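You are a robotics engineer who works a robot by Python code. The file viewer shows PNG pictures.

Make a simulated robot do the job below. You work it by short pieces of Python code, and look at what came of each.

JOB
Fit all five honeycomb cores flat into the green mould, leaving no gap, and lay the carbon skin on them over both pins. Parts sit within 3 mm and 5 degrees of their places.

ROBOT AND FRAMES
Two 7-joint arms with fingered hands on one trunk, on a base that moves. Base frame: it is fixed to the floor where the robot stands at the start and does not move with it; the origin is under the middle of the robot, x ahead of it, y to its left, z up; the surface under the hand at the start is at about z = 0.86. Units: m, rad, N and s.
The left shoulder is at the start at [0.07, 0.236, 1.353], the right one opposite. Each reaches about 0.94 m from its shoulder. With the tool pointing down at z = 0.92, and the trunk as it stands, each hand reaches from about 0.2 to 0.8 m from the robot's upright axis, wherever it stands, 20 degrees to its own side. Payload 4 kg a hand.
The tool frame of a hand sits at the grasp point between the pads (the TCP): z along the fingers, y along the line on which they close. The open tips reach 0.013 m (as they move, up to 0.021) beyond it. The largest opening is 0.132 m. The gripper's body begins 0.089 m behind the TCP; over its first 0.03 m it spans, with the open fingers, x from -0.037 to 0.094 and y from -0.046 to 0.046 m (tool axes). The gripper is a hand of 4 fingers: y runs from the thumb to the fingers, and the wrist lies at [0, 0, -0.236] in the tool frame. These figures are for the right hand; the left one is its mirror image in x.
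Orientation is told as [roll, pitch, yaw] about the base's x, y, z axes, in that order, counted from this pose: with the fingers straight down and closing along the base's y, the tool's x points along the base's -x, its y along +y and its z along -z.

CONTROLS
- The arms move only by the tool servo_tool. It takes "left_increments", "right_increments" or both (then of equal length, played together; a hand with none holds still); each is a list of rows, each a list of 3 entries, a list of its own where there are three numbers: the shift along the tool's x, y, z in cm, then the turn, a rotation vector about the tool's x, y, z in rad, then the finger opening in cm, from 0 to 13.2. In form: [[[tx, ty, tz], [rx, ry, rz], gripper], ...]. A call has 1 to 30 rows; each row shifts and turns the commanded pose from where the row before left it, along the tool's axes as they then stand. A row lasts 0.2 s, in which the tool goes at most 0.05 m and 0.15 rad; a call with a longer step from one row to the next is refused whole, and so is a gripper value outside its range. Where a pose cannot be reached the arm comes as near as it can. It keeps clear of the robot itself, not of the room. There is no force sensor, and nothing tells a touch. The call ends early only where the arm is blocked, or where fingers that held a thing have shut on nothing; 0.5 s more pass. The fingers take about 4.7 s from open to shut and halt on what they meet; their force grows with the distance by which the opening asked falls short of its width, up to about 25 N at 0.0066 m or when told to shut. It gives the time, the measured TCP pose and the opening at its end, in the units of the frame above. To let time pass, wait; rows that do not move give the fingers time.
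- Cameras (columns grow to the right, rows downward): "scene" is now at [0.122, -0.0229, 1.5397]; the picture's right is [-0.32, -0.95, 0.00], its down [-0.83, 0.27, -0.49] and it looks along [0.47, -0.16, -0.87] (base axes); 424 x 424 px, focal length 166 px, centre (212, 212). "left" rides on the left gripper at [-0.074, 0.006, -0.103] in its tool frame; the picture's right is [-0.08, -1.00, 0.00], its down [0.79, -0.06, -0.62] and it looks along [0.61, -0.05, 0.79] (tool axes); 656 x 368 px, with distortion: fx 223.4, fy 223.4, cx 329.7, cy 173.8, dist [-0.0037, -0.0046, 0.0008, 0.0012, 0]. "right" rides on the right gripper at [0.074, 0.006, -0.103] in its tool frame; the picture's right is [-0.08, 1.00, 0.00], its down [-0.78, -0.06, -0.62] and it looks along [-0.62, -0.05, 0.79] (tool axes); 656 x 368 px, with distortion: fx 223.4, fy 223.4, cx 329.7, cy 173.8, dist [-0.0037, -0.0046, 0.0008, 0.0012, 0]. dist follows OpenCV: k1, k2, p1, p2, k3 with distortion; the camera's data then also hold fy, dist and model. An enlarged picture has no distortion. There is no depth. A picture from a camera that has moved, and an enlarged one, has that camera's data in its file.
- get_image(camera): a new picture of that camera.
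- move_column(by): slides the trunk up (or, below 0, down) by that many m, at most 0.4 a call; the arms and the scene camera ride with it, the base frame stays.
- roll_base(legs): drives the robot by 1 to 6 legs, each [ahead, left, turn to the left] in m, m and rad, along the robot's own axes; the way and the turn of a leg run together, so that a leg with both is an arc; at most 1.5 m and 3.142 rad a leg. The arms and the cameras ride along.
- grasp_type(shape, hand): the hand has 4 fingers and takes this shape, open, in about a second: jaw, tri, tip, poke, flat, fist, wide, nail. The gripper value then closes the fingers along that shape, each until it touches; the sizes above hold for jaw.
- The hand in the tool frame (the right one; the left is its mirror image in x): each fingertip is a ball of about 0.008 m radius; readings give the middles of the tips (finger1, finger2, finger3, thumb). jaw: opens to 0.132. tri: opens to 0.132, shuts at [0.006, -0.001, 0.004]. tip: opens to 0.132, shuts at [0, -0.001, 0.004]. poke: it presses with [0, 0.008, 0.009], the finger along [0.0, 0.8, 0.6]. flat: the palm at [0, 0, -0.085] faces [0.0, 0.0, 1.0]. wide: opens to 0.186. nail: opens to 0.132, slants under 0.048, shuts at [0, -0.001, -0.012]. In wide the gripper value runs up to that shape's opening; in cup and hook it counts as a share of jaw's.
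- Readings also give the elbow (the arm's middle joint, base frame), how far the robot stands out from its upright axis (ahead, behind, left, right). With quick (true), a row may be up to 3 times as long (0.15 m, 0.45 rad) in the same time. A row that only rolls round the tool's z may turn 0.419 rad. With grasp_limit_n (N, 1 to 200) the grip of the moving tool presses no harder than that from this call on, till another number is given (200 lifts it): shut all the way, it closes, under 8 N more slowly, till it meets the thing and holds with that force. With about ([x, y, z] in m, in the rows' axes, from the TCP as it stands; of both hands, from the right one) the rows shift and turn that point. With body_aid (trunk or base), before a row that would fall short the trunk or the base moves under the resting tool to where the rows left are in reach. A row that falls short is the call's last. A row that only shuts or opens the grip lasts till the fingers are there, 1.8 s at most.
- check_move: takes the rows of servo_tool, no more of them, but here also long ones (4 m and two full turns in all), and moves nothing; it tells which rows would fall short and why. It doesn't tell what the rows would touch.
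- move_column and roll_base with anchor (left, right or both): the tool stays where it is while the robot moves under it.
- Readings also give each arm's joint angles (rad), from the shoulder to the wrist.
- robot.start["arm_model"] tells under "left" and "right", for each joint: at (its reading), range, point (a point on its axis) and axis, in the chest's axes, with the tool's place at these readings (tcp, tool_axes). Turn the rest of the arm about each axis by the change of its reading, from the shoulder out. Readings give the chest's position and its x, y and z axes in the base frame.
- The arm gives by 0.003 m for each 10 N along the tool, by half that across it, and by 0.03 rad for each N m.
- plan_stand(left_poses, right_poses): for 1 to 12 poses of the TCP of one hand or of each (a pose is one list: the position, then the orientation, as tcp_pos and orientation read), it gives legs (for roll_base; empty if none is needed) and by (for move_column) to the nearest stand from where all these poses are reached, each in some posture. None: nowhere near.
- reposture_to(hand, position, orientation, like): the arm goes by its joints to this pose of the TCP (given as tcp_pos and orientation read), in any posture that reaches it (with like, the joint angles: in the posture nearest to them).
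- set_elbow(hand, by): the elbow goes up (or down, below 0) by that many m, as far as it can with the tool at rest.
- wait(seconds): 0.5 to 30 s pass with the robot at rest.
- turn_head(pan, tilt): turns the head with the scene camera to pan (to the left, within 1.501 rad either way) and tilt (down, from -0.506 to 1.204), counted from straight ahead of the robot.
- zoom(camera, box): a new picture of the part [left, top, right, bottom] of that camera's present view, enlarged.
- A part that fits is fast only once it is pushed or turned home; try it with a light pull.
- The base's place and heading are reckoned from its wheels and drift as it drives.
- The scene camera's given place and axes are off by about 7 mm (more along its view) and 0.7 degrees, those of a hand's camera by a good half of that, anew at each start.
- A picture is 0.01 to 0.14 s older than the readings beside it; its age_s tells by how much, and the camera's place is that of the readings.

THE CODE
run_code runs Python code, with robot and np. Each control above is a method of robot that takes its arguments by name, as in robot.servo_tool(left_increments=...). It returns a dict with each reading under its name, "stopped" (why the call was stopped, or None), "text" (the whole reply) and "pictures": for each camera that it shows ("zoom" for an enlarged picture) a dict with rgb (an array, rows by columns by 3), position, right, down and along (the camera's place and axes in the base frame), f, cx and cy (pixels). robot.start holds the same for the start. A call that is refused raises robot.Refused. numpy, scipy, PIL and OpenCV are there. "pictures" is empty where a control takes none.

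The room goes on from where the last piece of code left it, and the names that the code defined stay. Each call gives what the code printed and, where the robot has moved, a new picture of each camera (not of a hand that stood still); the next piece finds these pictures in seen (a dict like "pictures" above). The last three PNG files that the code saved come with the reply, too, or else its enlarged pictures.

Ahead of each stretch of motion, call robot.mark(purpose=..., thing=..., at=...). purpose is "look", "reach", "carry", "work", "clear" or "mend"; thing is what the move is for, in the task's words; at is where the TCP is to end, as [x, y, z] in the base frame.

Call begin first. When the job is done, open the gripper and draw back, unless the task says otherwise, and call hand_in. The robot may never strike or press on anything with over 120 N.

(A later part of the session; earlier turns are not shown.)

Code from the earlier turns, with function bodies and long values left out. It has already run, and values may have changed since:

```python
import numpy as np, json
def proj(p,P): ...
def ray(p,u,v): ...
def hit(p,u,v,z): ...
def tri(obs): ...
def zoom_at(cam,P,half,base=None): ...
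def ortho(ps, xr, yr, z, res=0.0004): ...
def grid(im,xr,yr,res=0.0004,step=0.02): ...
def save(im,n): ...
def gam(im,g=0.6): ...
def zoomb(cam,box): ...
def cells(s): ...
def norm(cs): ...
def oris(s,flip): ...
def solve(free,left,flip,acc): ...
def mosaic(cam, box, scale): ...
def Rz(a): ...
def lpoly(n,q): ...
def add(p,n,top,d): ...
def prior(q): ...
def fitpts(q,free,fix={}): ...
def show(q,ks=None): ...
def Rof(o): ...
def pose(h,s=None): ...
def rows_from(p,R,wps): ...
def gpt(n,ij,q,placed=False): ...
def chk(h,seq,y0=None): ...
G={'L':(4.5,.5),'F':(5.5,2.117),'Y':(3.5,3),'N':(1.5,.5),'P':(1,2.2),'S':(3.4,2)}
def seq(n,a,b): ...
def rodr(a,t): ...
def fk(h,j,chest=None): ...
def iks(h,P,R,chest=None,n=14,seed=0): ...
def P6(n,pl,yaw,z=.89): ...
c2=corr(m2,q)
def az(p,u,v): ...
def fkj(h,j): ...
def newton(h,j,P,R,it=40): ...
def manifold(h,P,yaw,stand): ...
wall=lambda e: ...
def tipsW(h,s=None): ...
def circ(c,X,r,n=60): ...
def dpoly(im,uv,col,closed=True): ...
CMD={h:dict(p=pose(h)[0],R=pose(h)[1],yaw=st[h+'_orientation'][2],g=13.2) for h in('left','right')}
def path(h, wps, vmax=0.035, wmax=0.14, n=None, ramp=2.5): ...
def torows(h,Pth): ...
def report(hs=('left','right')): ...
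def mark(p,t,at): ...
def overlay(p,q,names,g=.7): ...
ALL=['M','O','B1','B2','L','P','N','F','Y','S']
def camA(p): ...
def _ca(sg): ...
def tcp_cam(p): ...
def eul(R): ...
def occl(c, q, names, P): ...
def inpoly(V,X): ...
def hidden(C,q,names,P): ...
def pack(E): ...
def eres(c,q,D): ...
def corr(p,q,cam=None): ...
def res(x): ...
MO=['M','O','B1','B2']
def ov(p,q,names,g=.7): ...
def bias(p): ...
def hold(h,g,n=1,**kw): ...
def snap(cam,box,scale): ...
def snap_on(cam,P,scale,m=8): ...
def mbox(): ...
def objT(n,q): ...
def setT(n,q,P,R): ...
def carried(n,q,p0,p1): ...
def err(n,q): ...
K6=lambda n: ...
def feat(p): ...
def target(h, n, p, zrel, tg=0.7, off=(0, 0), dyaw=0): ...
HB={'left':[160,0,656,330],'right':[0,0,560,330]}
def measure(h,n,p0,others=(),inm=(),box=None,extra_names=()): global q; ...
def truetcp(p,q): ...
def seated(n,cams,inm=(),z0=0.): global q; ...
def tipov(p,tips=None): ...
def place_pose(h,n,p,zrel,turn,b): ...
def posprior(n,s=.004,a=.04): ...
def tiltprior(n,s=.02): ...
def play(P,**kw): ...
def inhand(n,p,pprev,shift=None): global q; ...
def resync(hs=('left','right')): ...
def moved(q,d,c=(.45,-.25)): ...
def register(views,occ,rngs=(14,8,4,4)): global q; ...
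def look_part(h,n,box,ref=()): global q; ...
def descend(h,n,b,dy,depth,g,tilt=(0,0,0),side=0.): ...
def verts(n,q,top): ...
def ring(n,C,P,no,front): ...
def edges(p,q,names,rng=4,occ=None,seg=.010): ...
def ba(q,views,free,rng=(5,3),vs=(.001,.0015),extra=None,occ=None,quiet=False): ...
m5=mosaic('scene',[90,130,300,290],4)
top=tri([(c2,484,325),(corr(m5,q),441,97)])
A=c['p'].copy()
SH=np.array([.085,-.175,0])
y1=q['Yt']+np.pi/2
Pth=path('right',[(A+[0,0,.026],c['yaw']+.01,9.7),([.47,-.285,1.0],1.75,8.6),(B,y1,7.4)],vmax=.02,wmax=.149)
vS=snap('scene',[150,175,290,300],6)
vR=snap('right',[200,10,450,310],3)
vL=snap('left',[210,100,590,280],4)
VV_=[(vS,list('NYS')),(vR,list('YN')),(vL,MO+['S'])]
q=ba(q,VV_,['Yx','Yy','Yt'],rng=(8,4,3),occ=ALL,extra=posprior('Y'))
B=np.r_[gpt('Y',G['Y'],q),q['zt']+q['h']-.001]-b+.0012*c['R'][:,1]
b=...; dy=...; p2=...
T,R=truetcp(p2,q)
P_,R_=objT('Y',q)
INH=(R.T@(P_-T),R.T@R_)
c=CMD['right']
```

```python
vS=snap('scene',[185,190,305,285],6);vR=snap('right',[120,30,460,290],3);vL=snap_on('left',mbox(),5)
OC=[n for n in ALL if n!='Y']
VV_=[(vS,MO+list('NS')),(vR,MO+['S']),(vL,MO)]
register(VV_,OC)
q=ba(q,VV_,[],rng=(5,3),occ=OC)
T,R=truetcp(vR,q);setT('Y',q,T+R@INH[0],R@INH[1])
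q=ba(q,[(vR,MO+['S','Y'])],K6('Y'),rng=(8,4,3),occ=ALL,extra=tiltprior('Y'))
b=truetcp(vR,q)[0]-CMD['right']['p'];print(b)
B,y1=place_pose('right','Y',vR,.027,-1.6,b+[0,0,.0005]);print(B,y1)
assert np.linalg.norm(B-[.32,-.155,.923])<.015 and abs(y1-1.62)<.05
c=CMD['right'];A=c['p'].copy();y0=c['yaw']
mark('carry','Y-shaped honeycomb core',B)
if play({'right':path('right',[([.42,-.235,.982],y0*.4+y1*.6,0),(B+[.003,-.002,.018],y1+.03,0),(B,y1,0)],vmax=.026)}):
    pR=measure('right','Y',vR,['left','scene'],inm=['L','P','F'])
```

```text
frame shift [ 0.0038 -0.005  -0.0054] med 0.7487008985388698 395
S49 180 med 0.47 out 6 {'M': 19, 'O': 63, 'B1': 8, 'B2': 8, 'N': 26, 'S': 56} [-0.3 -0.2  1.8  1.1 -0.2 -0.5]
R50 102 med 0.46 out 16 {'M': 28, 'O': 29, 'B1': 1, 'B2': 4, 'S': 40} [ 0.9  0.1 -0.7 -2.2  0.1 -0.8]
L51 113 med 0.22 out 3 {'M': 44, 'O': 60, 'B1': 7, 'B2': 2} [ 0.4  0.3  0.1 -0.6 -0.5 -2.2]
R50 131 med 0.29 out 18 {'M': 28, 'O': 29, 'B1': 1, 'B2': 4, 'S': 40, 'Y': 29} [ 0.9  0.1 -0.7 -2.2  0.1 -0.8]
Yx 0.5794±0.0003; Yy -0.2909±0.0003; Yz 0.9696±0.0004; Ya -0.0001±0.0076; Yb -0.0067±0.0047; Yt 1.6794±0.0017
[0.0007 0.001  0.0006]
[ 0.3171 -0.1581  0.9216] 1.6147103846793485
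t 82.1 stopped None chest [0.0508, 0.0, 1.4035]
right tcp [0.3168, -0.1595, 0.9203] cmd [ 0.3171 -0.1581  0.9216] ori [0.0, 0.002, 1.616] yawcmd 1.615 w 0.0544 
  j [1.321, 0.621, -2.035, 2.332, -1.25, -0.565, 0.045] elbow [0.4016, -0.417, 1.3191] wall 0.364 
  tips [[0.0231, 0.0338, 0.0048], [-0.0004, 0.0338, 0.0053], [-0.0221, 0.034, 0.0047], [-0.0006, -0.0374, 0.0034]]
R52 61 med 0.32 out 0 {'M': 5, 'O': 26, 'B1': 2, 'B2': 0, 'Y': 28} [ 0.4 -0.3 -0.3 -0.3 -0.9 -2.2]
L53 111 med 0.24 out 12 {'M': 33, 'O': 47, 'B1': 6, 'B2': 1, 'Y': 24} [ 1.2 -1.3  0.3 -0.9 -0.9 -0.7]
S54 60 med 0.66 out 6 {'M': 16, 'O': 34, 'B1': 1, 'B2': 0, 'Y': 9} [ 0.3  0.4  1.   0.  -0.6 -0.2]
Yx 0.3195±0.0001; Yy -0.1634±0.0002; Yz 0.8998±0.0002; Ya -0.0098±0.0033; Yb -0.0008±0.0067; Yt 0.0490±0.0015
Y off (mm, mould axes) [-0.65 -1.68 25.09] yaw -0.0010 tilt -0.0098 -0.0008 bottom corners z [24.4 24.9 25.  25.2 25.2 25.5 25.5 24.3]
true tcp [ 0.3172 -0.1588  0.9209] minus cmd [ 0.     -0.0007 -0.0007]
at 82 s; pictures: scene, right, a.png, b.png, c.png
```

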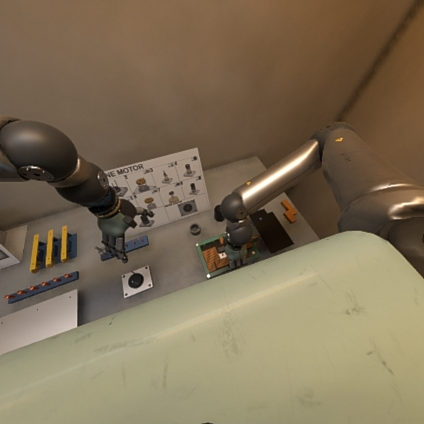

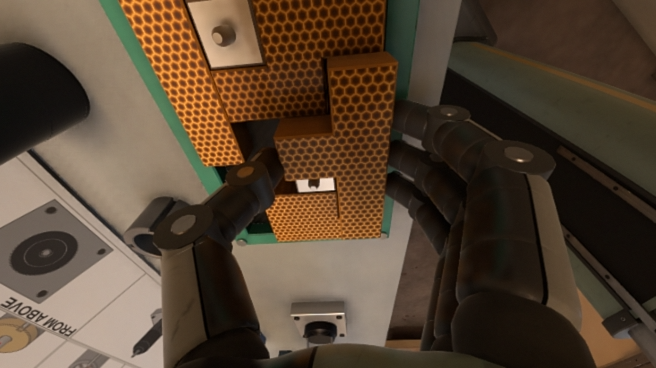

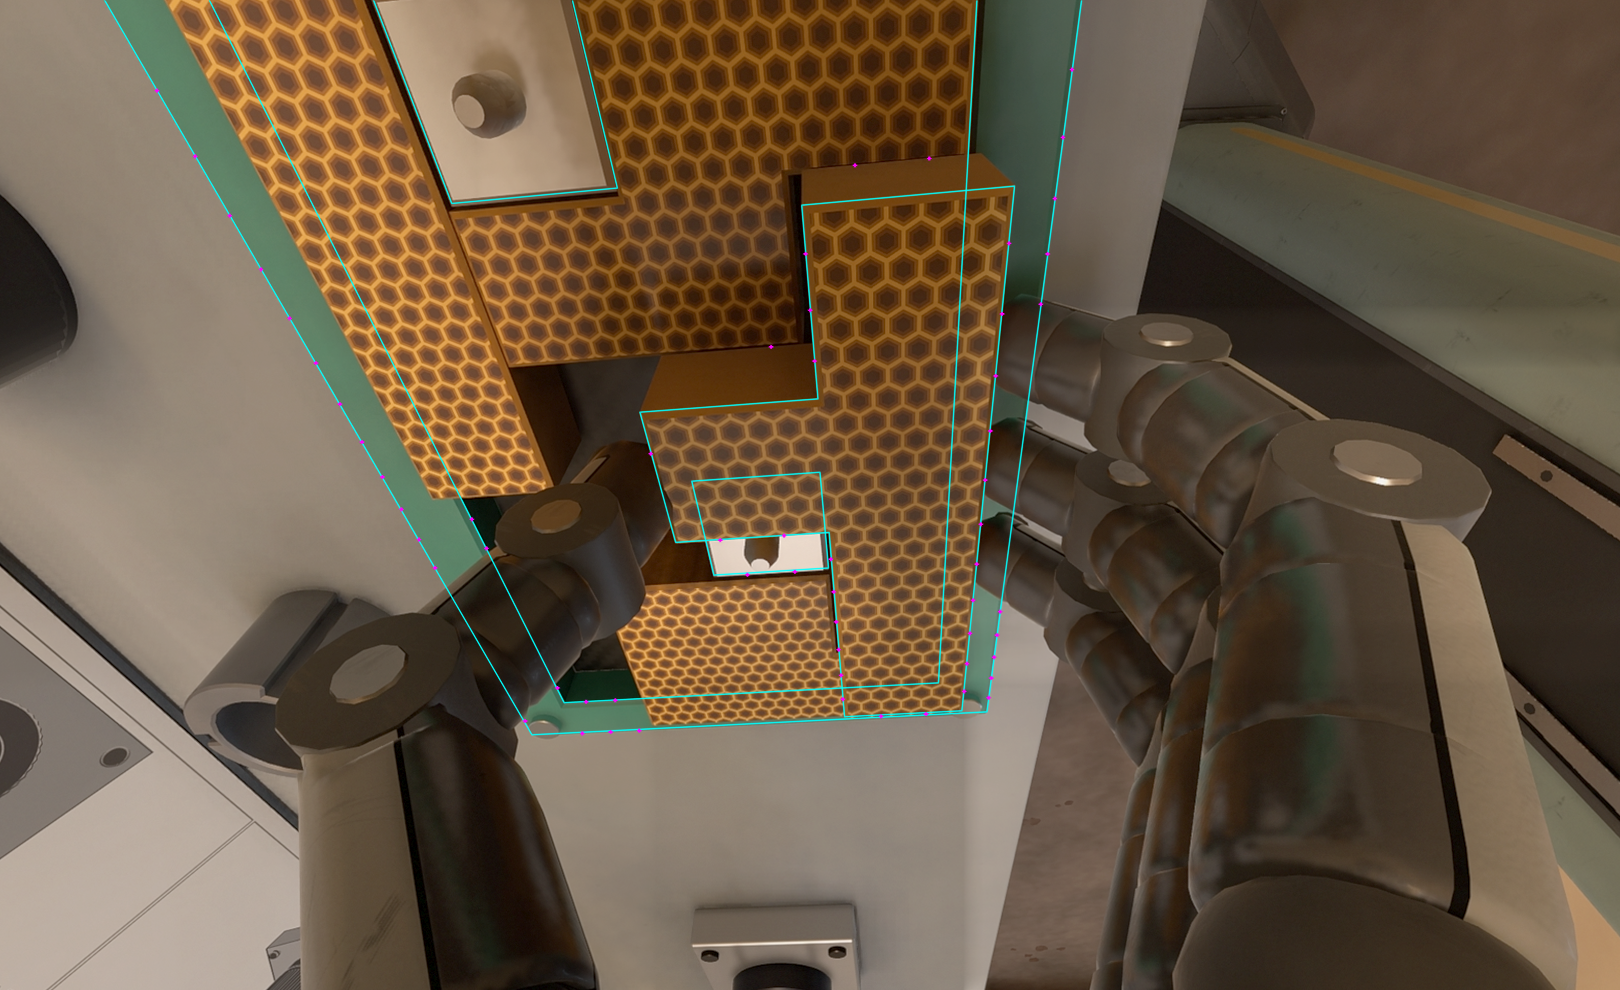

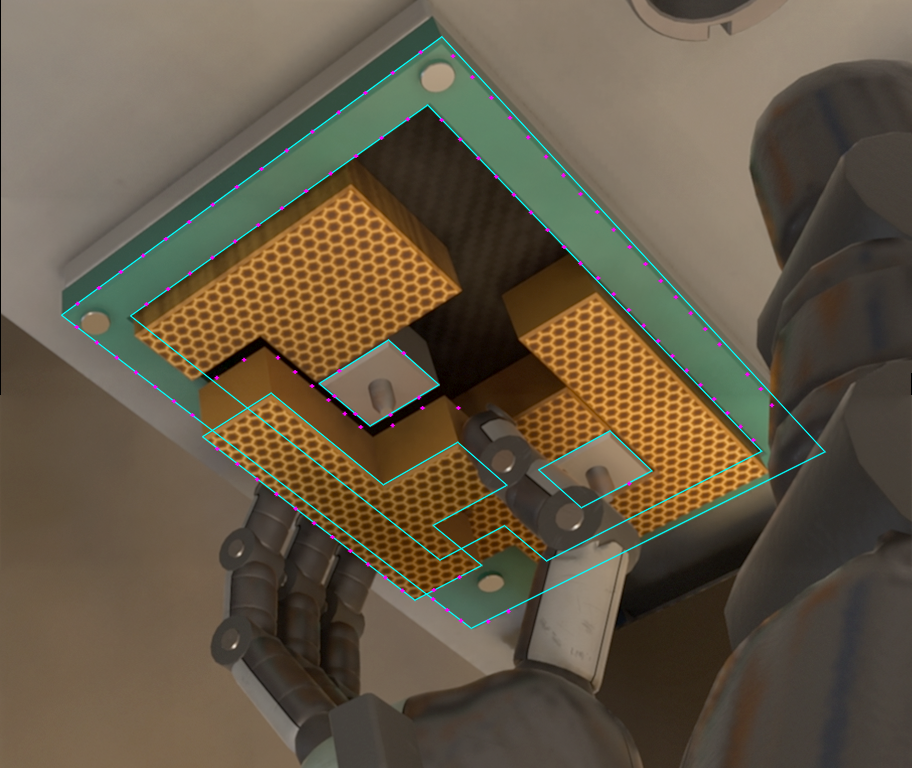

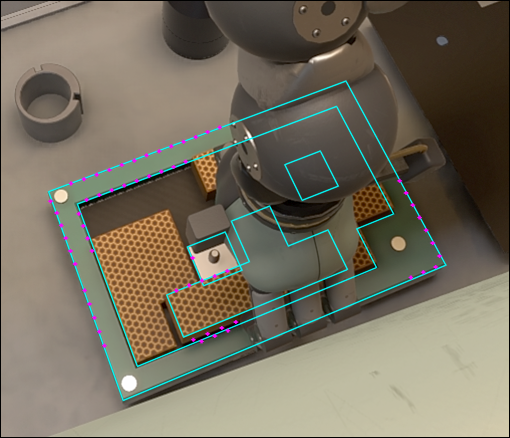

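```python
w1=target('right','Y',pR,.0248,tg=.4,off=(0,.0002));w=target('right','Y',pR,.0056,tg=.4,off=(-.0002,.0002))
mark('carry','Y-shaped honeycomb core',w[0])
play({'right':path('right',[w1,w],vmax=.004,ramp=2)})
pR=measure('right','Y',pR,['left'],inm=['L','P','F']);d,dt=err('Y',q)
if (verts('Y',q,0)[:,2]-q['zf']).max()<.0095 and np.abs(d[:2]).max()<.0016:
    mark('clear','Y-shaped honeycomb core',CMD['right']['p'])
    hold('right',6.6)
    pR=seated('Y',[('right',),'left'],inm=['L','P','F'],z0=.0007)
```

```text
t 84.2 stopped None chest [0.0491, 0.0004, 1.403]
right tcp [0.317, -0.1562, 0.9023] cmd [ 0.3175 -0.1562  0.9021] ori [0.001, -0.006, 1.615] yawcmd 1.616 w 0.0544 
  j [1.299, 0.618, -2.065, 2.285, -1.189, -0.59, -0.016] elbow [0.3974, -0.4183, 1.307] wall 0.361 
  tips [[0.0231, 0.0338, 0.0048], [-0.0004, 0.0338, 0.0053], [-0.0221, 0.034, 0.0047], [0.0, -0.0384, 0.003]]
R55 56 med 0.14 out 2 {'M': 5, 'O': 24, 'B1': 3, 'B2': 0, 'Y': 24} [-0.3 -1.1 -0.6 -1.1 -0.7 -1.3]
L56 108 med 0.24 out 13 {'M': 33, 'O': 50, 'B1': 7, 'B2': 2, 'Y': 16} [ 1.1 -1.2  0.3 -1.  -0.9 -0.9]
Yx 0.3193±0.0002; Yy -0.1610±0.0002; Yz 0.8814±0.0002; Ya 0.0001±0.0047; Yb 0.0131±0.0077; Yt 0.0510±0.0016
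Y off (mm, mould axes) [-0.65  0.69  6.68] yaw 0.0011 tilt 0.0001 0.0131 bottom corners z [6.7 6.7 6.3 6.3 6.7 6.6 7.  7.1]
true tcp [ 0.3172 -0.157   0.9026] minus cmd [-0.0003 -0.0007  0.0005]
Y off (mm, mould axes) [-0.65  0.69  6.68] yaw 0.0011 tilt 0.0001 0.0131 bottom corners z [6.7 6.7 6.3 6.3 6.7 6.6 7.  7.1]
t 85.4 stopped None chest [0.0493, 0.0003, 1.403]
right tcp [0.3172, -0.156, 0.9021] cmd [ 0.3175 -0.1562  0.9021] ori [0.001, -0.006, 1.617] yawcmd 1.616 w 0.0662 
  j [1.297, 0.62, -2.065, 2.285, -1.187, -0.593, -0.017] elbow [0.3977, -0.4123, 1.3088] wall 0.367 
  tips [[0.0231, 0.0408, 0.0045], [0.0011, 0.0416, 0.0048], [-0.0228, 0.0413, 0.0053], [0.0, -0.0428, 0.0038]]
R57 61 med 0.22 out 1 {'M': 5, 'O': 26, 'B1': 6, 'B2': 0, 'Y': 24} [-0.4 -0.1 -1.  -0.7 -0.5 -0.7]
L58 110 med 0.22 out 13 {'M': 33, 'O': 51, 'B1': 7, 'B2': 2, 'Y': 17} [ 1.2 -1.1  0.2 -1.3 -0.9 -0.7]
Yx 0.3203±0.0001; Yy -0.1615±0.0002; Yz 0.8755±0.0002; Ya -0.0030±0.0044; Yb 0.0072±0.0077; Yt 0.0585±0.0017
Y off (mm, mould axes) [0.26 0.18 0.84] yaw 0.0086 tilt -0.0030 0.0072 bottom corners z [0.7 0.8 0.6 0.7 0.9 1.  1.2 0.9]
at 85 s; pictures: scene, right, a.png, b.png
```

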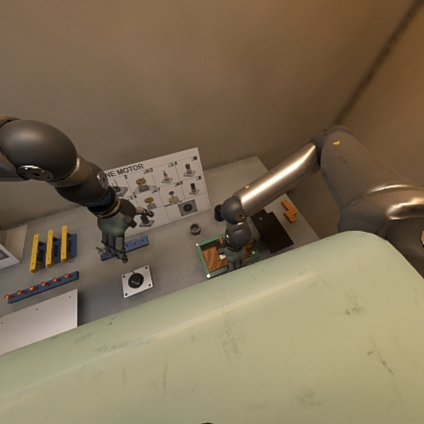

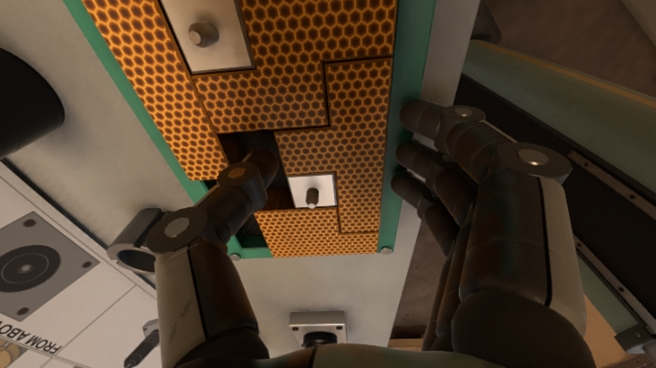

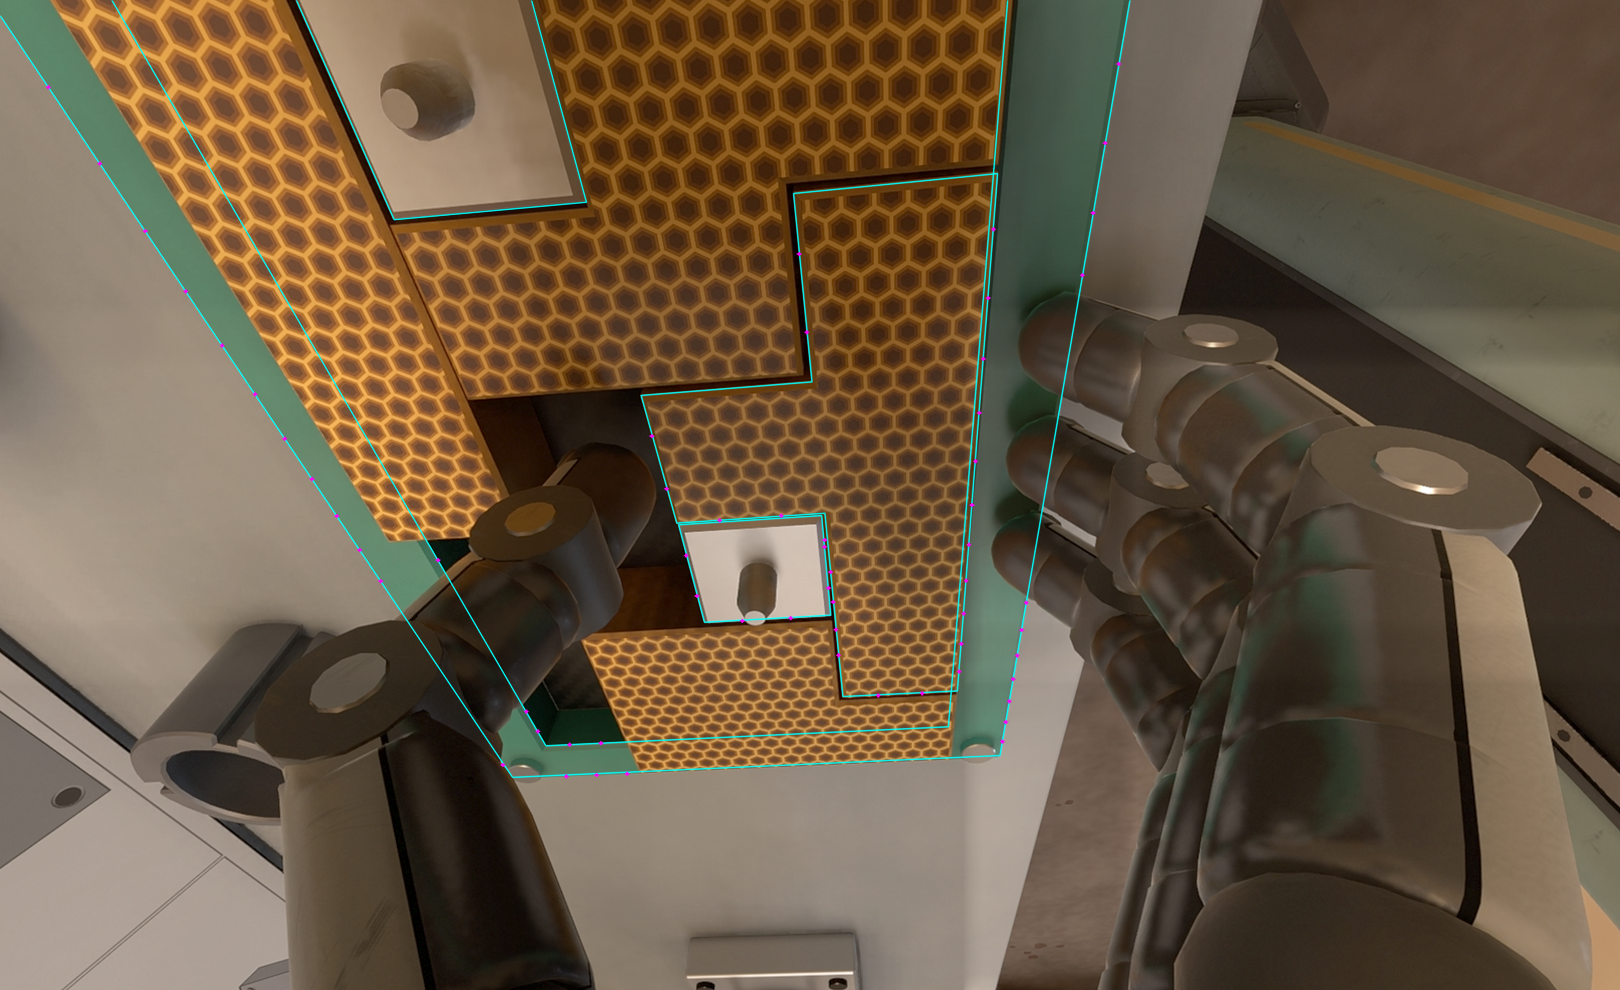

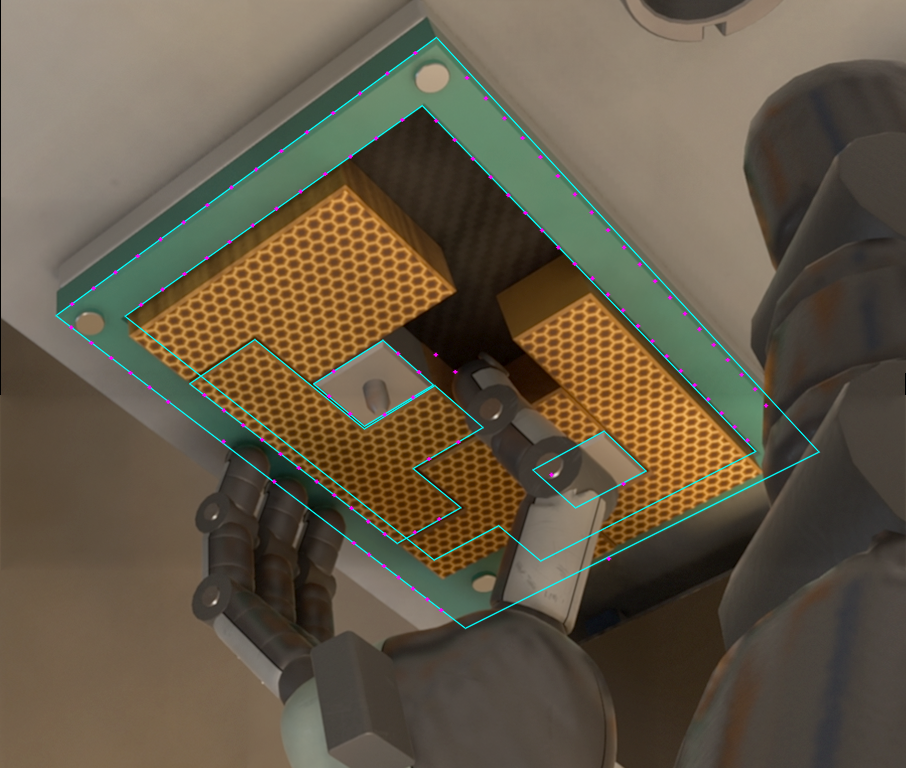

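```python
G['N']=(.9,.5)
tl=lambda y:Rz(y)@[.07,0,0]
c=CMD['right'];A=c['p'].copy();B=np.r_[gpt('N',G['N'],q),.908]+[0,.0005,0];y1=q['Nt']+np.pi/2
Pth=path('right',[(A+[0,0,.034],c['yaw']-.01,6.6),(np.r_[(A+B)[:2]/2+[.03,.02],.96],(c['yaw']+y1)/2,5.6,tl(y1)/2),(B+[0,.002,.018],y1+.03,4.6,tl(y1)),(B,y1,4.5,tl(y1))],vmax=.03)
stand=(.045,0,.05)
wl=[min([wall(e) for e,j in manifold('right',r[:3],np.degrees(r[3]),stand)] or [9]) for r in Pth[6::3]];print(np.round(wl,3))
mark('reach','N-shaped honeycomb core',np.r_[B[:2],.883])
if min(wl)>.11 and play({'right':Pth}):
    pR,b,d,dy=look_part('right','N',[160,0,656,330],['S'])
```

```text
[0.222 0.177 0.149 0.142 0.148]
t 90.3 stopped None chest [0.0503, -0.0004, 1.4036]
right tcp [0.4749, -0.5311, 0.9074] cmd [ 0.4745 -0.5329  0.908 ] ori [0.076, 0.001, 0.128] yawcmd 0.129 w 0.0457 
  j [1.396, 1.292, -1.955, 1.478, -1.011, 0.073, 0.065] elbow [0.2352, -0.5629, 1.3712] wall 0.156 
  tips [[0.0239, 0.0311, 0.0054], [-0.0001, 0.0314, 0.0045], [-0.0232, 0.0317, 0.0047], [0.0001, -0.0318, 0.0039]]
R59 38 med 0.27 out 2 {'N': 22, 'S': 16} [ 2.   0.6 -1.4  0.3 -0.2 -2.8]
true [ 0.4754 -0.5315  0.9064] bias [ 0.0008  0.0014 -0.0016] eul [ 0.0758 -0.0011  0.1231] grip point in tool frame [ 0.0011 -0.0036  0.0232] dyaw -0.0061
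at 90 s; pictures: scene, right, a.png
```

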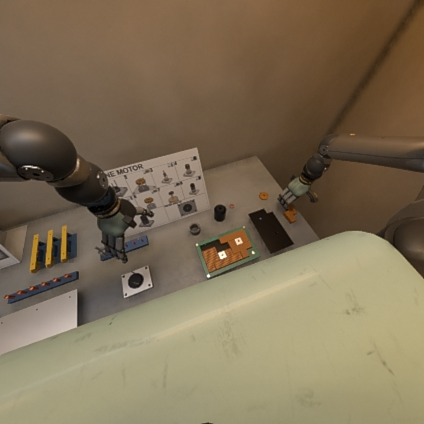

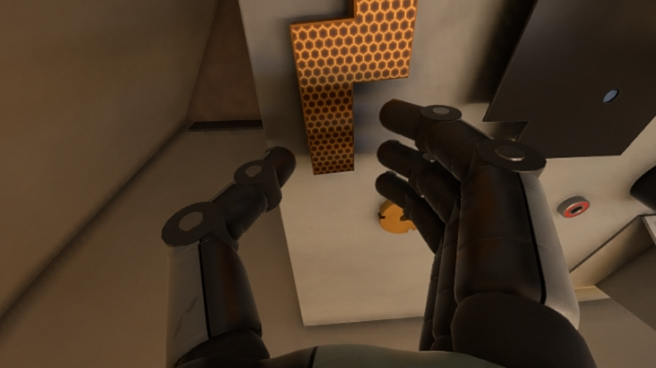

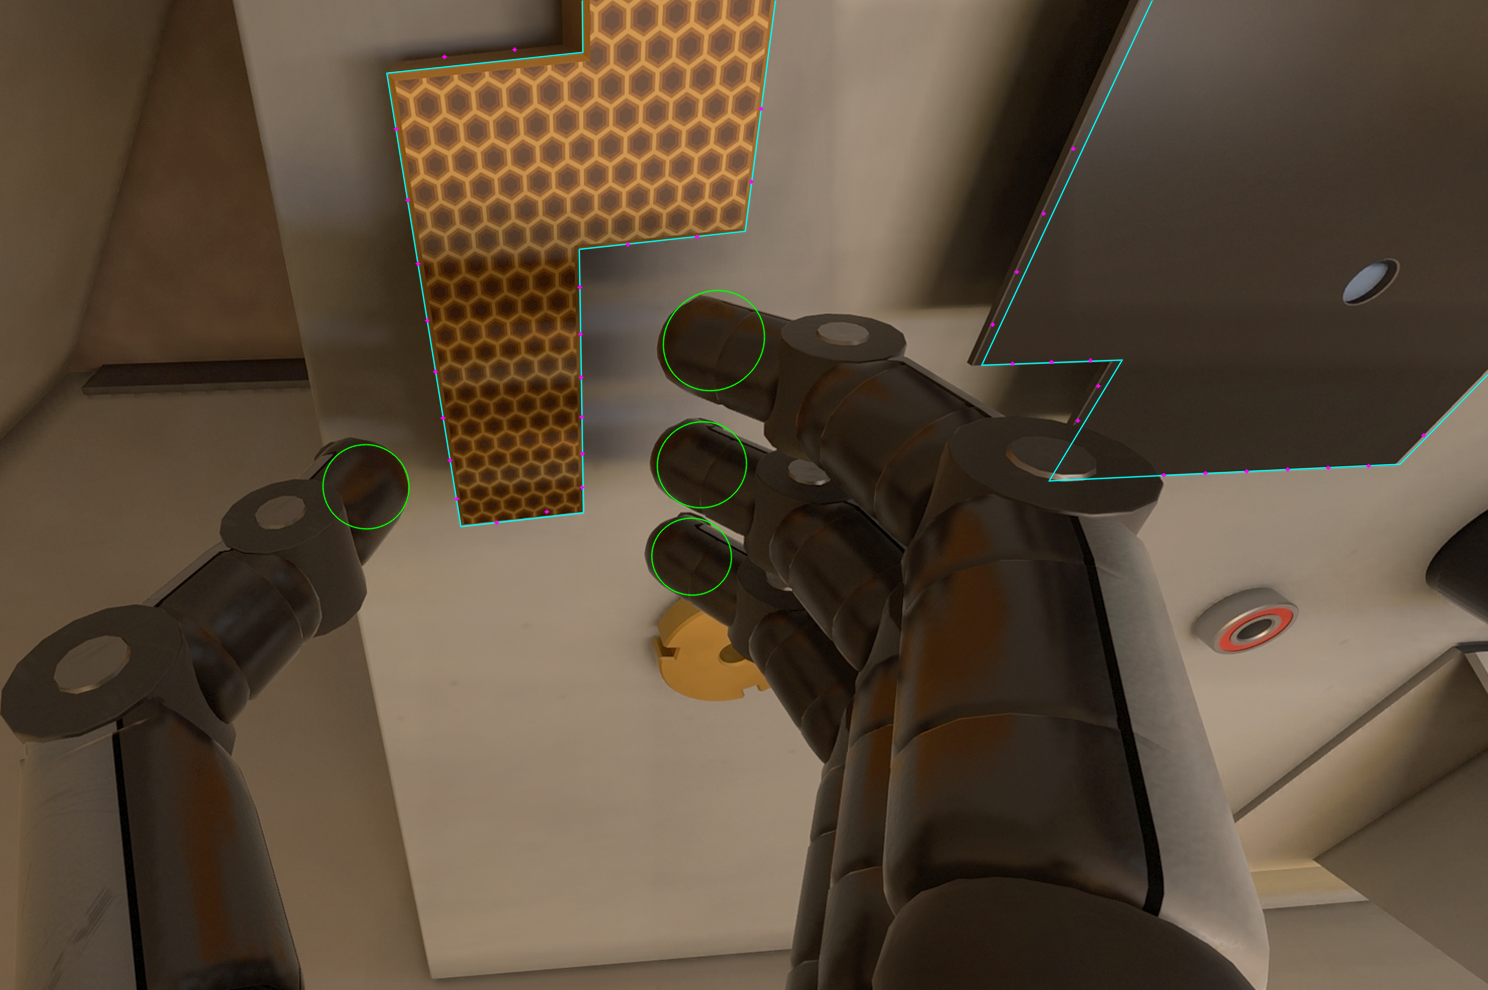

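```python
G['N']=(.89,.5)
descend('right','N',b+[0,0,.0006],dy,-.0002,4.2,tilt=tl(y1),side=.0005)
pR,b,d,dy=look_part('right','N',[160,0,656,330],['S'])
if abs(d[0])<.0015 and abs(d[1])<.003 and -.0025<d[2]<0.0011:
    hold('right',0,grasp_limit_n=12)
    p2=snap('right',[160,0,656,330],3);inhand('N',p2,pR);save(ov(p2,q,['N']),'b.png')
```

```text
t 91.6 stopped None chest [0.0504, -0.0004, 1.4036]
right tcp [0.4737, -0.5341, 0.8808] cmd [ 0.4739 -0.5343  0.8843] ori [0.076, 0.001, 0.136] yawcmd 0.135 w 0.0423 
  j [1.339, 1.257, -1.963, 1.426, -0.948, 0.086, 0.047] elbow [0.2445, -0.5587, 1.36] wall 0.164 
  tips [[0.0232, 0.0286, 0.0045], [0.001, 0.0295, 0.0052], [-0.0228, 0.0284, 0.0056], [-0.0003, -0.0316, 0.0044]]
R60 37 med 0.33 out 4 {'N': 22, 'S': 15} [ 1.3  0.8 -1.4 -1.  -1.5 -2.4]
true [ 0.4754 -0.534   0.8823] bias [ 0.0015  0.0003 -0.0019] eul [ 0.0753 -0.0027  0.1315] grip point in tool frame [ 0.0005  0.0008 -0.0006] dyaw 0.0023
t 93.2 stopped None chest [0.0504, -0.0004, 1.4036]
right tcp [0.4746, -0.5337, 0.8822] cmd [ 0.4739 -0.5343  0.8843] ori [0.076, 0.001, 0.136] yawcmd 0.135 w 0.0251 
  j [1.34, 1.258, -1.962, 1.428, -0.949, 0.086, 0.049] elbow [0.2445, -0.5587, 1.36] wall 0.164 
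  tips [[0.0236, 0.0199, 0.0052], [0.0007, 0.021, 0.0049], [-0.0226, 0.0216, 0.0043], [-0.0001, -0.0212, 0.0033]]
inhand 20 0.9786693192186758 [ 0.457  -0.5372 -1.4175]
at 93 s; pictures: scene, right, a.png, b.png
```

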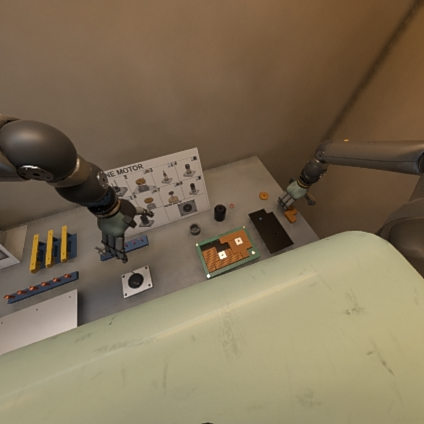

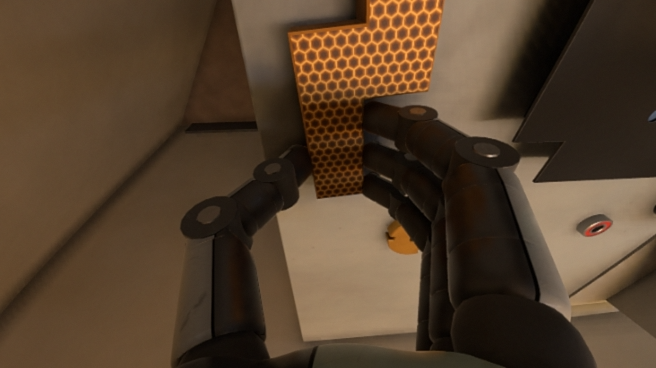

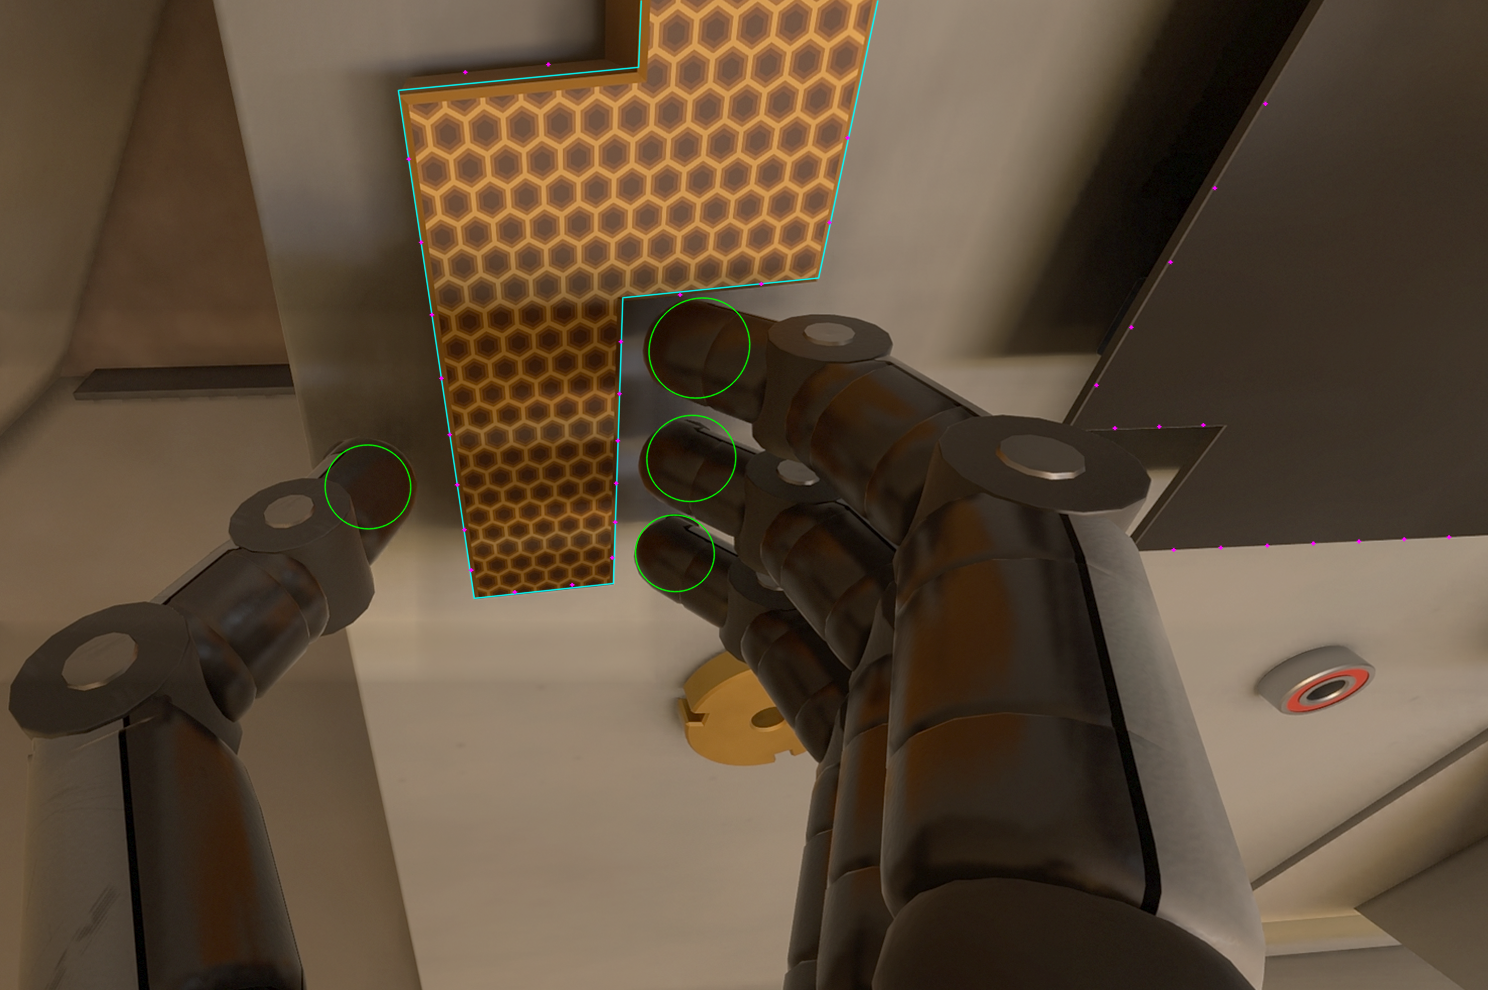

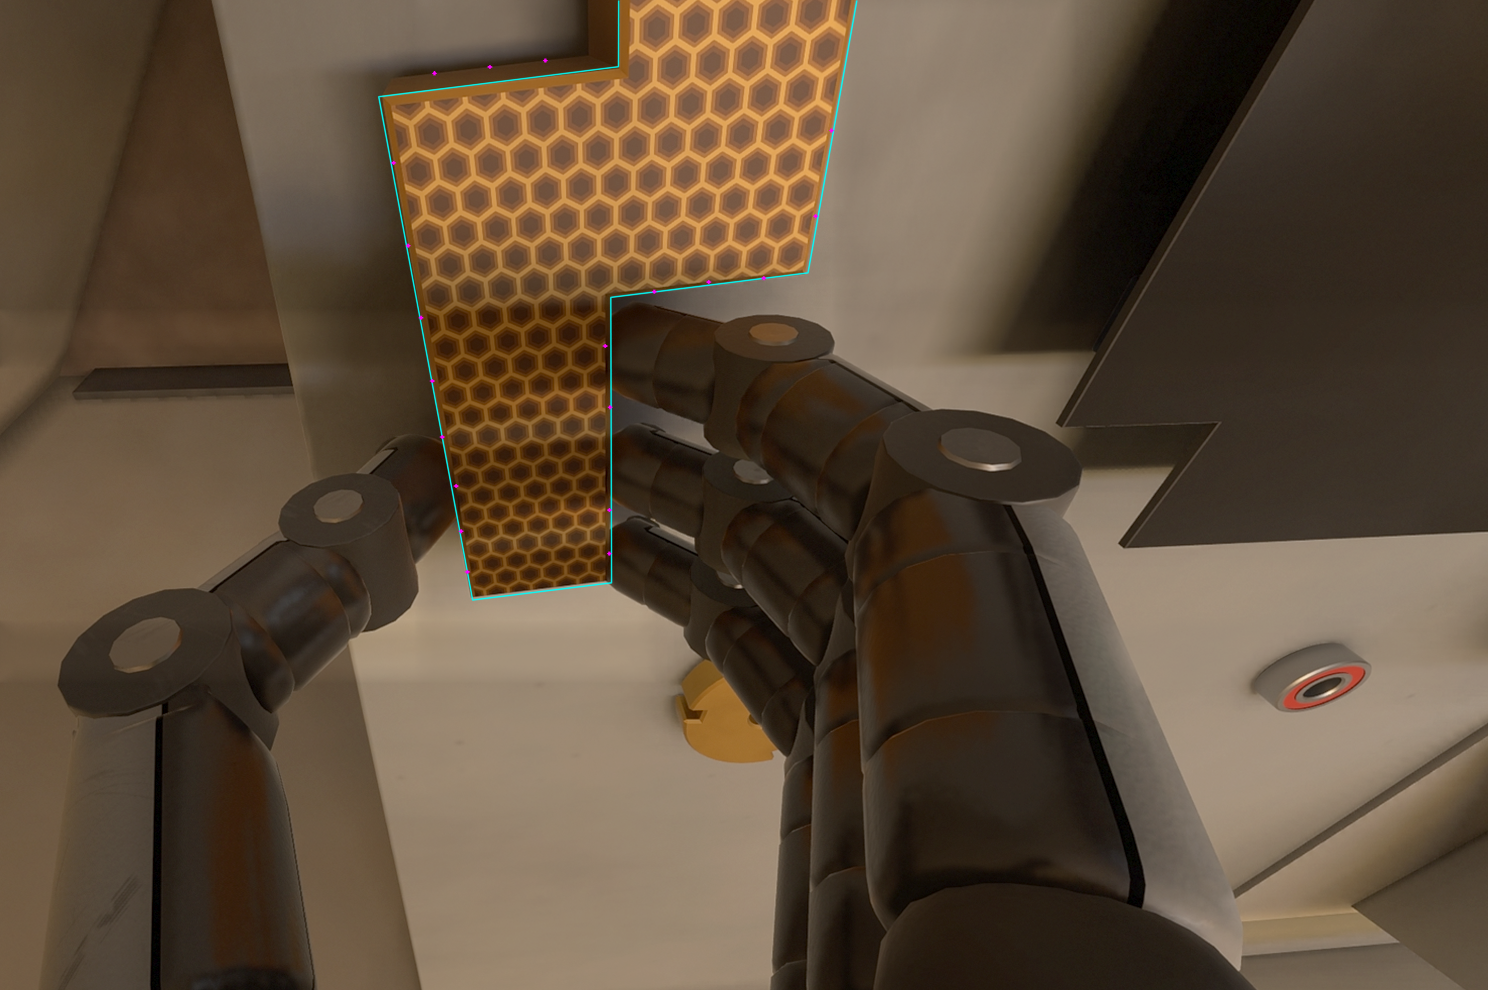

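```python
B,y1=place_pose('right','N',p2,.0285,1.47,np.array([.0005,0,-.0006]));print(B,y1)
assert np.linalg.norm(B-[.39,-.08,.924])<.015 and abs(y1-1.61)<.05
c=CMD['right'];A=c['p'].copy();y0=c['yaw'];ym=.4*y0+.6*y1
mark('carry','N-shaped honeycomb core',B)
if play({'right':path('right',[(A+[0,.003,.042],y0+.02,0,tl(y0+.02)),([.41,-.29,.962],ym,0,tl(ym)),(B+[0,-.004,.02],y1-.02,0,tl(y1-.02)),(B,y1,0,tl(y1))],vmax=.026)}):
    P_,R_=objT('N',q);setT('N',q,P_,R_);HB['right']=[60,0,656,330]
    pR=measure('right','N',p2,['left','scene'],inm=['L','P','F','Y'])
```

```text
[ 0.3902 -0.0793  0.9246] 1.6028606730522796
t 98.8 stopped None chest [0.0508, 0.0006, 1.4039]
right tcp [0.3902, -0.0789, 0.9244] cmd [ 0.3902 -0.0793  0.9246] ori [0.069, -0.005, 1.594] yawcmd 1.603 w 0.0251 
  j [1.436, 0.377, -2.004, 2.033, -1.18, -0.255, 0.017] elbow [0.4409, -0.3363, 1.3471] wall 0.454 
  tips [[0.0236, 0.0199, 0.0052], [0.0007, 0.021, 0.0049], [-0.0226, 0.0216, 0.0043], [-0.0001, -0.0212, 0.0033]]
R62 39 med 0.31 out 2 {'M': 0, 'O': 16, 'B1': 3, 'B2': 0, 'N': 20} [-0.5 -0.5  0.5 -0.7  0.4 -1. ]
L63 63 med 0.14 out 1 {'M': 16, 'O': 34, 'B1': 0, 'B2': 0, 'N': 13} [ 0.6 -1.7 -0.1 -1.  -1.2  0.9]
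S64 81 med 0.67 out 4 {'M': 4, 'O': 50, 'B1': 8, 'B2': 8, 'N': 11} [-0.5  0.4  2.  -0.2 -0.3 -0.9]
Nx 0.3916±0.0002; Ny -0.0982±0.0002; Nz 0.9021±0.0002; Na 0.0182±0.0054; Nb -0.0029±0.0091; Nt 0.0376±0.0024
N off (mm, mould axes) [-0.35 -0.22 27.43] yaw -0.0123 tilt 0.0182 -0.0029 bottom corners z [28.3 26.7 26.6 26.  25.9 27.  27.1 28.2]
true tcp [ 0.3901 -0.0795  0.9241] minus cmd [-0.0001 -0.0002 -0.0005]
at 99 s; pictures: scene, right, a.png, b.png, c.png
```

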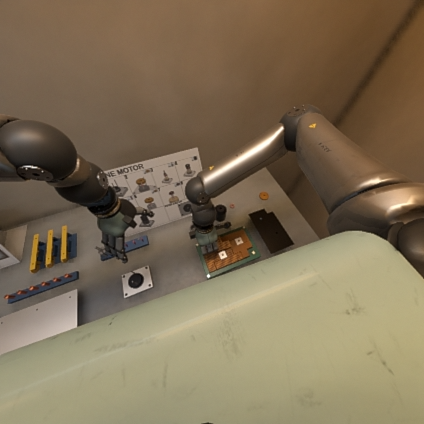

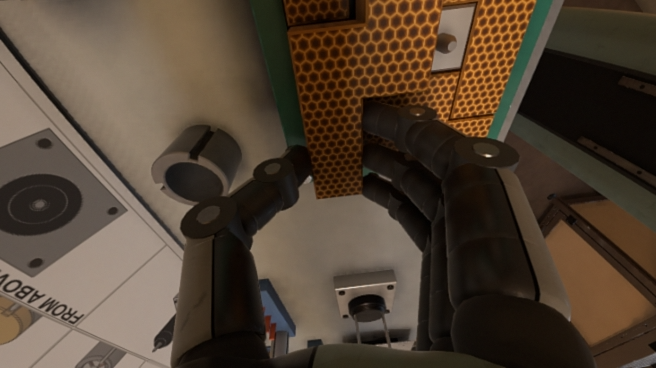

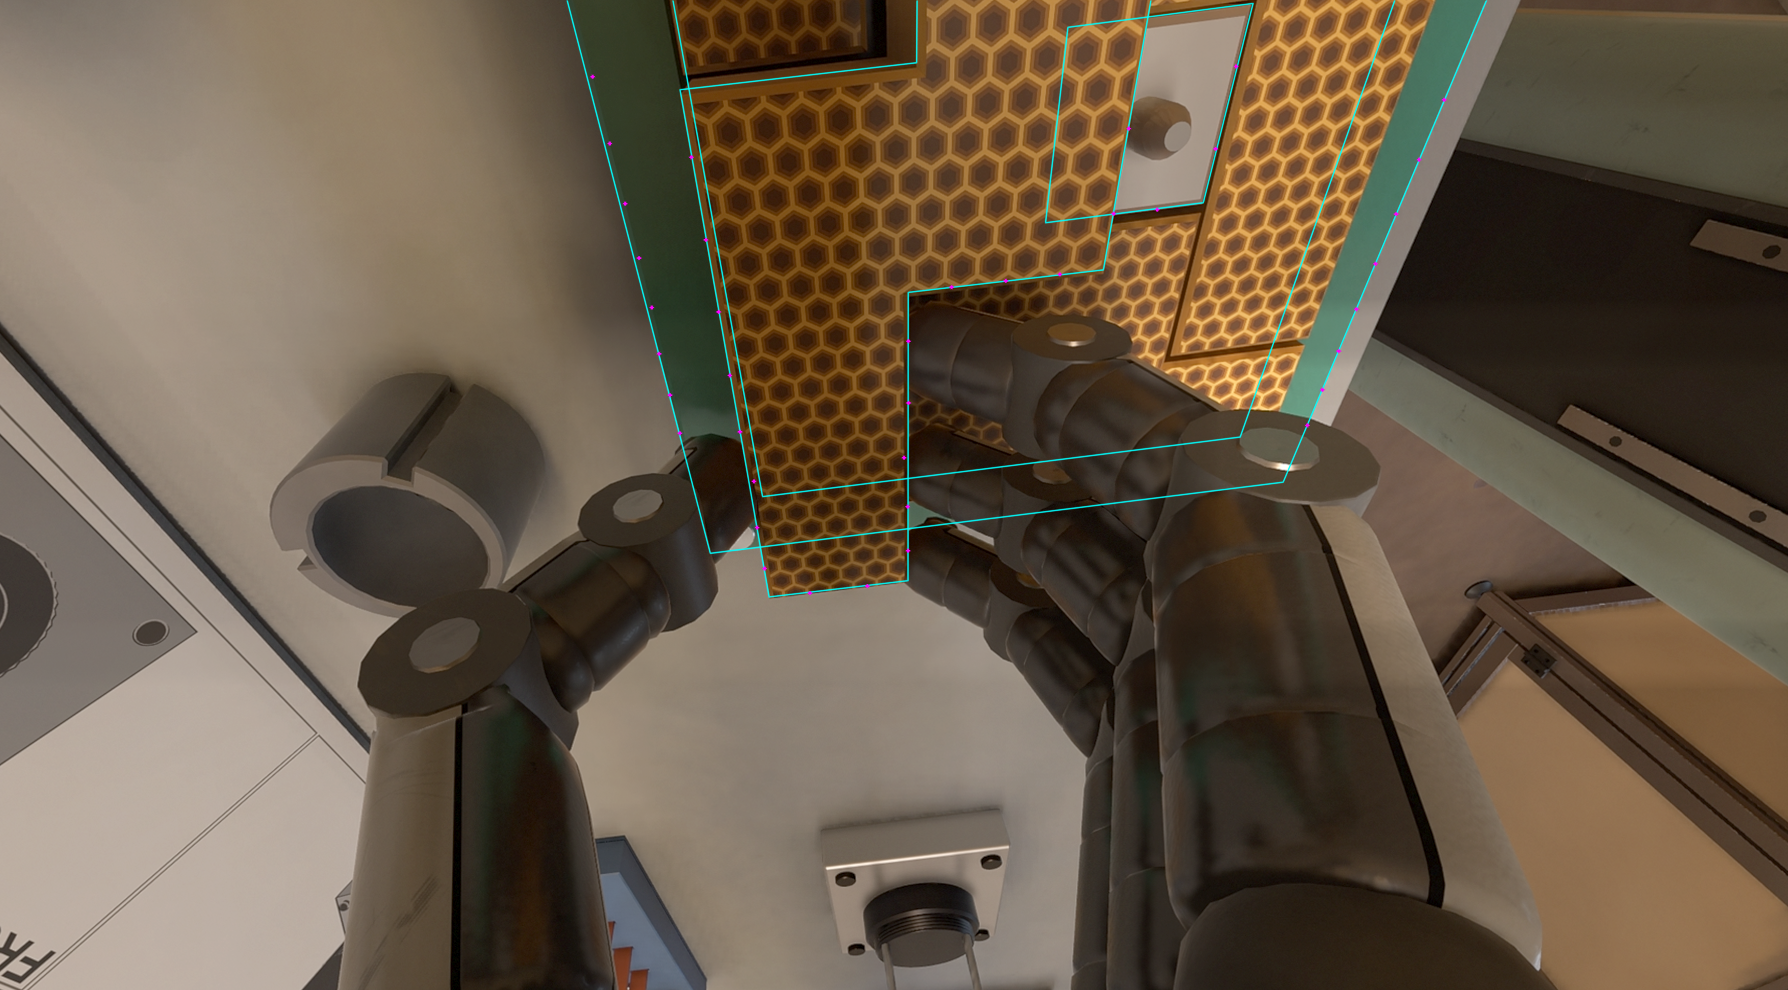

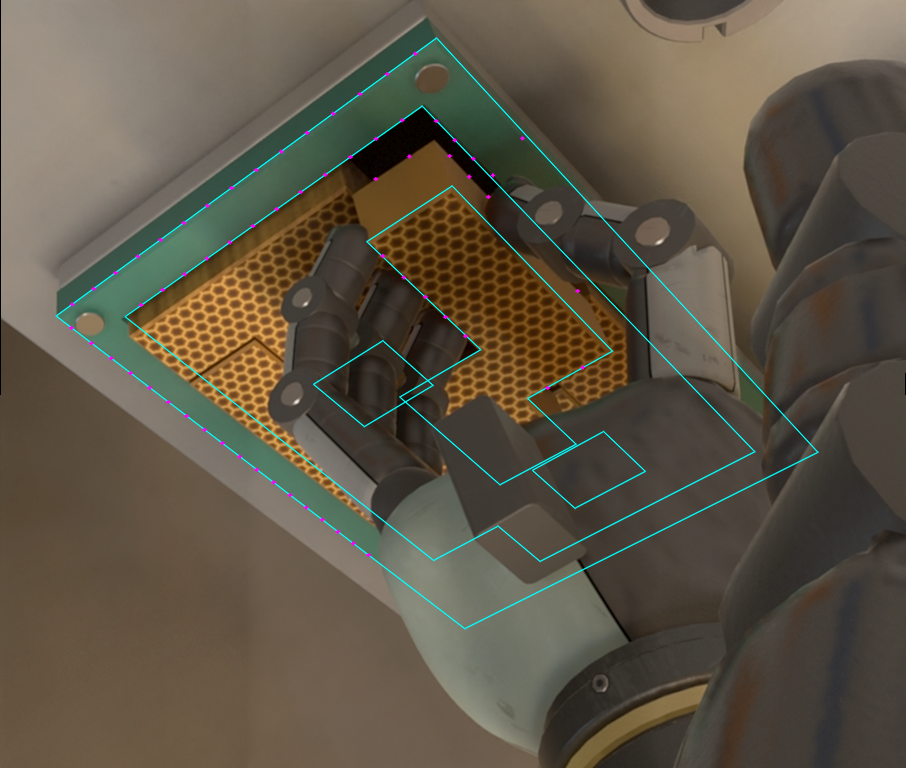

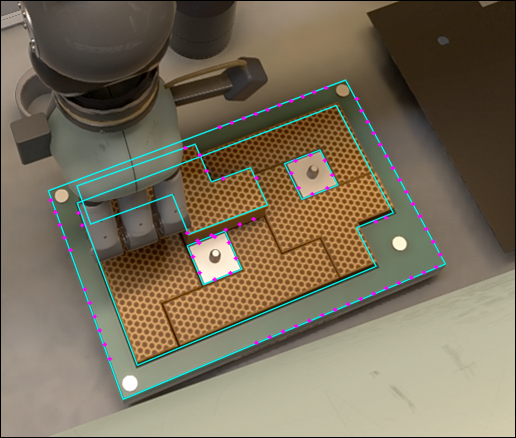

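```python
w1=target('right','N',pR,.0265,tg=.3,off=(.0001,.0001),dyaw=.001);w=target('right','N',pR,.0135,tg=.3,off=(.0001,0),dyaw=.001)
mark('carry','N-shaped honeycomb core',w[0])
play({'right':path('right',[w1,w],vmax=.003,ramp=2)})
pR=measure('right','N',pR,['left','scene'],inm=['L','P','F','Y'])
```

```text
t 100.3 stopped None chest [0.0508, 0.0008, 1.4039]
right tcp [0.3909, -0.0789, 0.9106] cmd [ 0.3904 -0.0789  0.9106] ori [0.074, 0.004, 1.613] yawcmd 1.616 w 0.0251 
  j [1.414, 0.36, -2.018, 1.997, -1.169, -0.265, -0.017] elbow [0.4435, -0.3345, 1.3381] wall 0.457 
  tips [[0.0236, 0.0199, 0.0052], [0.0007, 0.021, 0.0049], [-0.0226, 0.0216, 0.0043], [-0.0001, -0.0212, 0.0033]]
R65 38 med 0.27 out 4 {'M': 0, 'O': 14, 'B1': 3, 'B2': 0, 'N': 21} [ 0.4 -0.1 -0.9 -0.2 -0.5 -1.1]
L66 64 med 0.13 out 1 {'M': 15, 'O': 36, 'B1': 0, 'B2': 0, 'N': 13} [ 0.6 -1.7 -0.2 -1.1 -1.1  0.9]
S67 72 med 0.64 out 2 {'M': 3, 'O': 45, 'B1': 8, 'B2': 8, 'N': 8} [-0.6  0.5  2.  -0.3 -0.1 -0.5]
Nx 0.3912±0.0002; Ny -0.0974±0.0002; Nz 0.8893±0.0002; Na -0.0025±0.0058; Nb -0.0042±0.0092; Nt 0.0548±0.0024
N off (mm, mould axes) [-0.68  0.59 14.56] yaw 0.0048 tilt -0.0025 -0.0042 bottom corners z [14.5 14.7 14.6 14.7 14.6 14.4 14.5 14.4]
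true tcp [ 0.3894 -0.0792  0.9112] minus cmd [-0.001  -0.0003  0.0006]
at 100 s; pictures: scene, right, a.png, b.png, c.png
```

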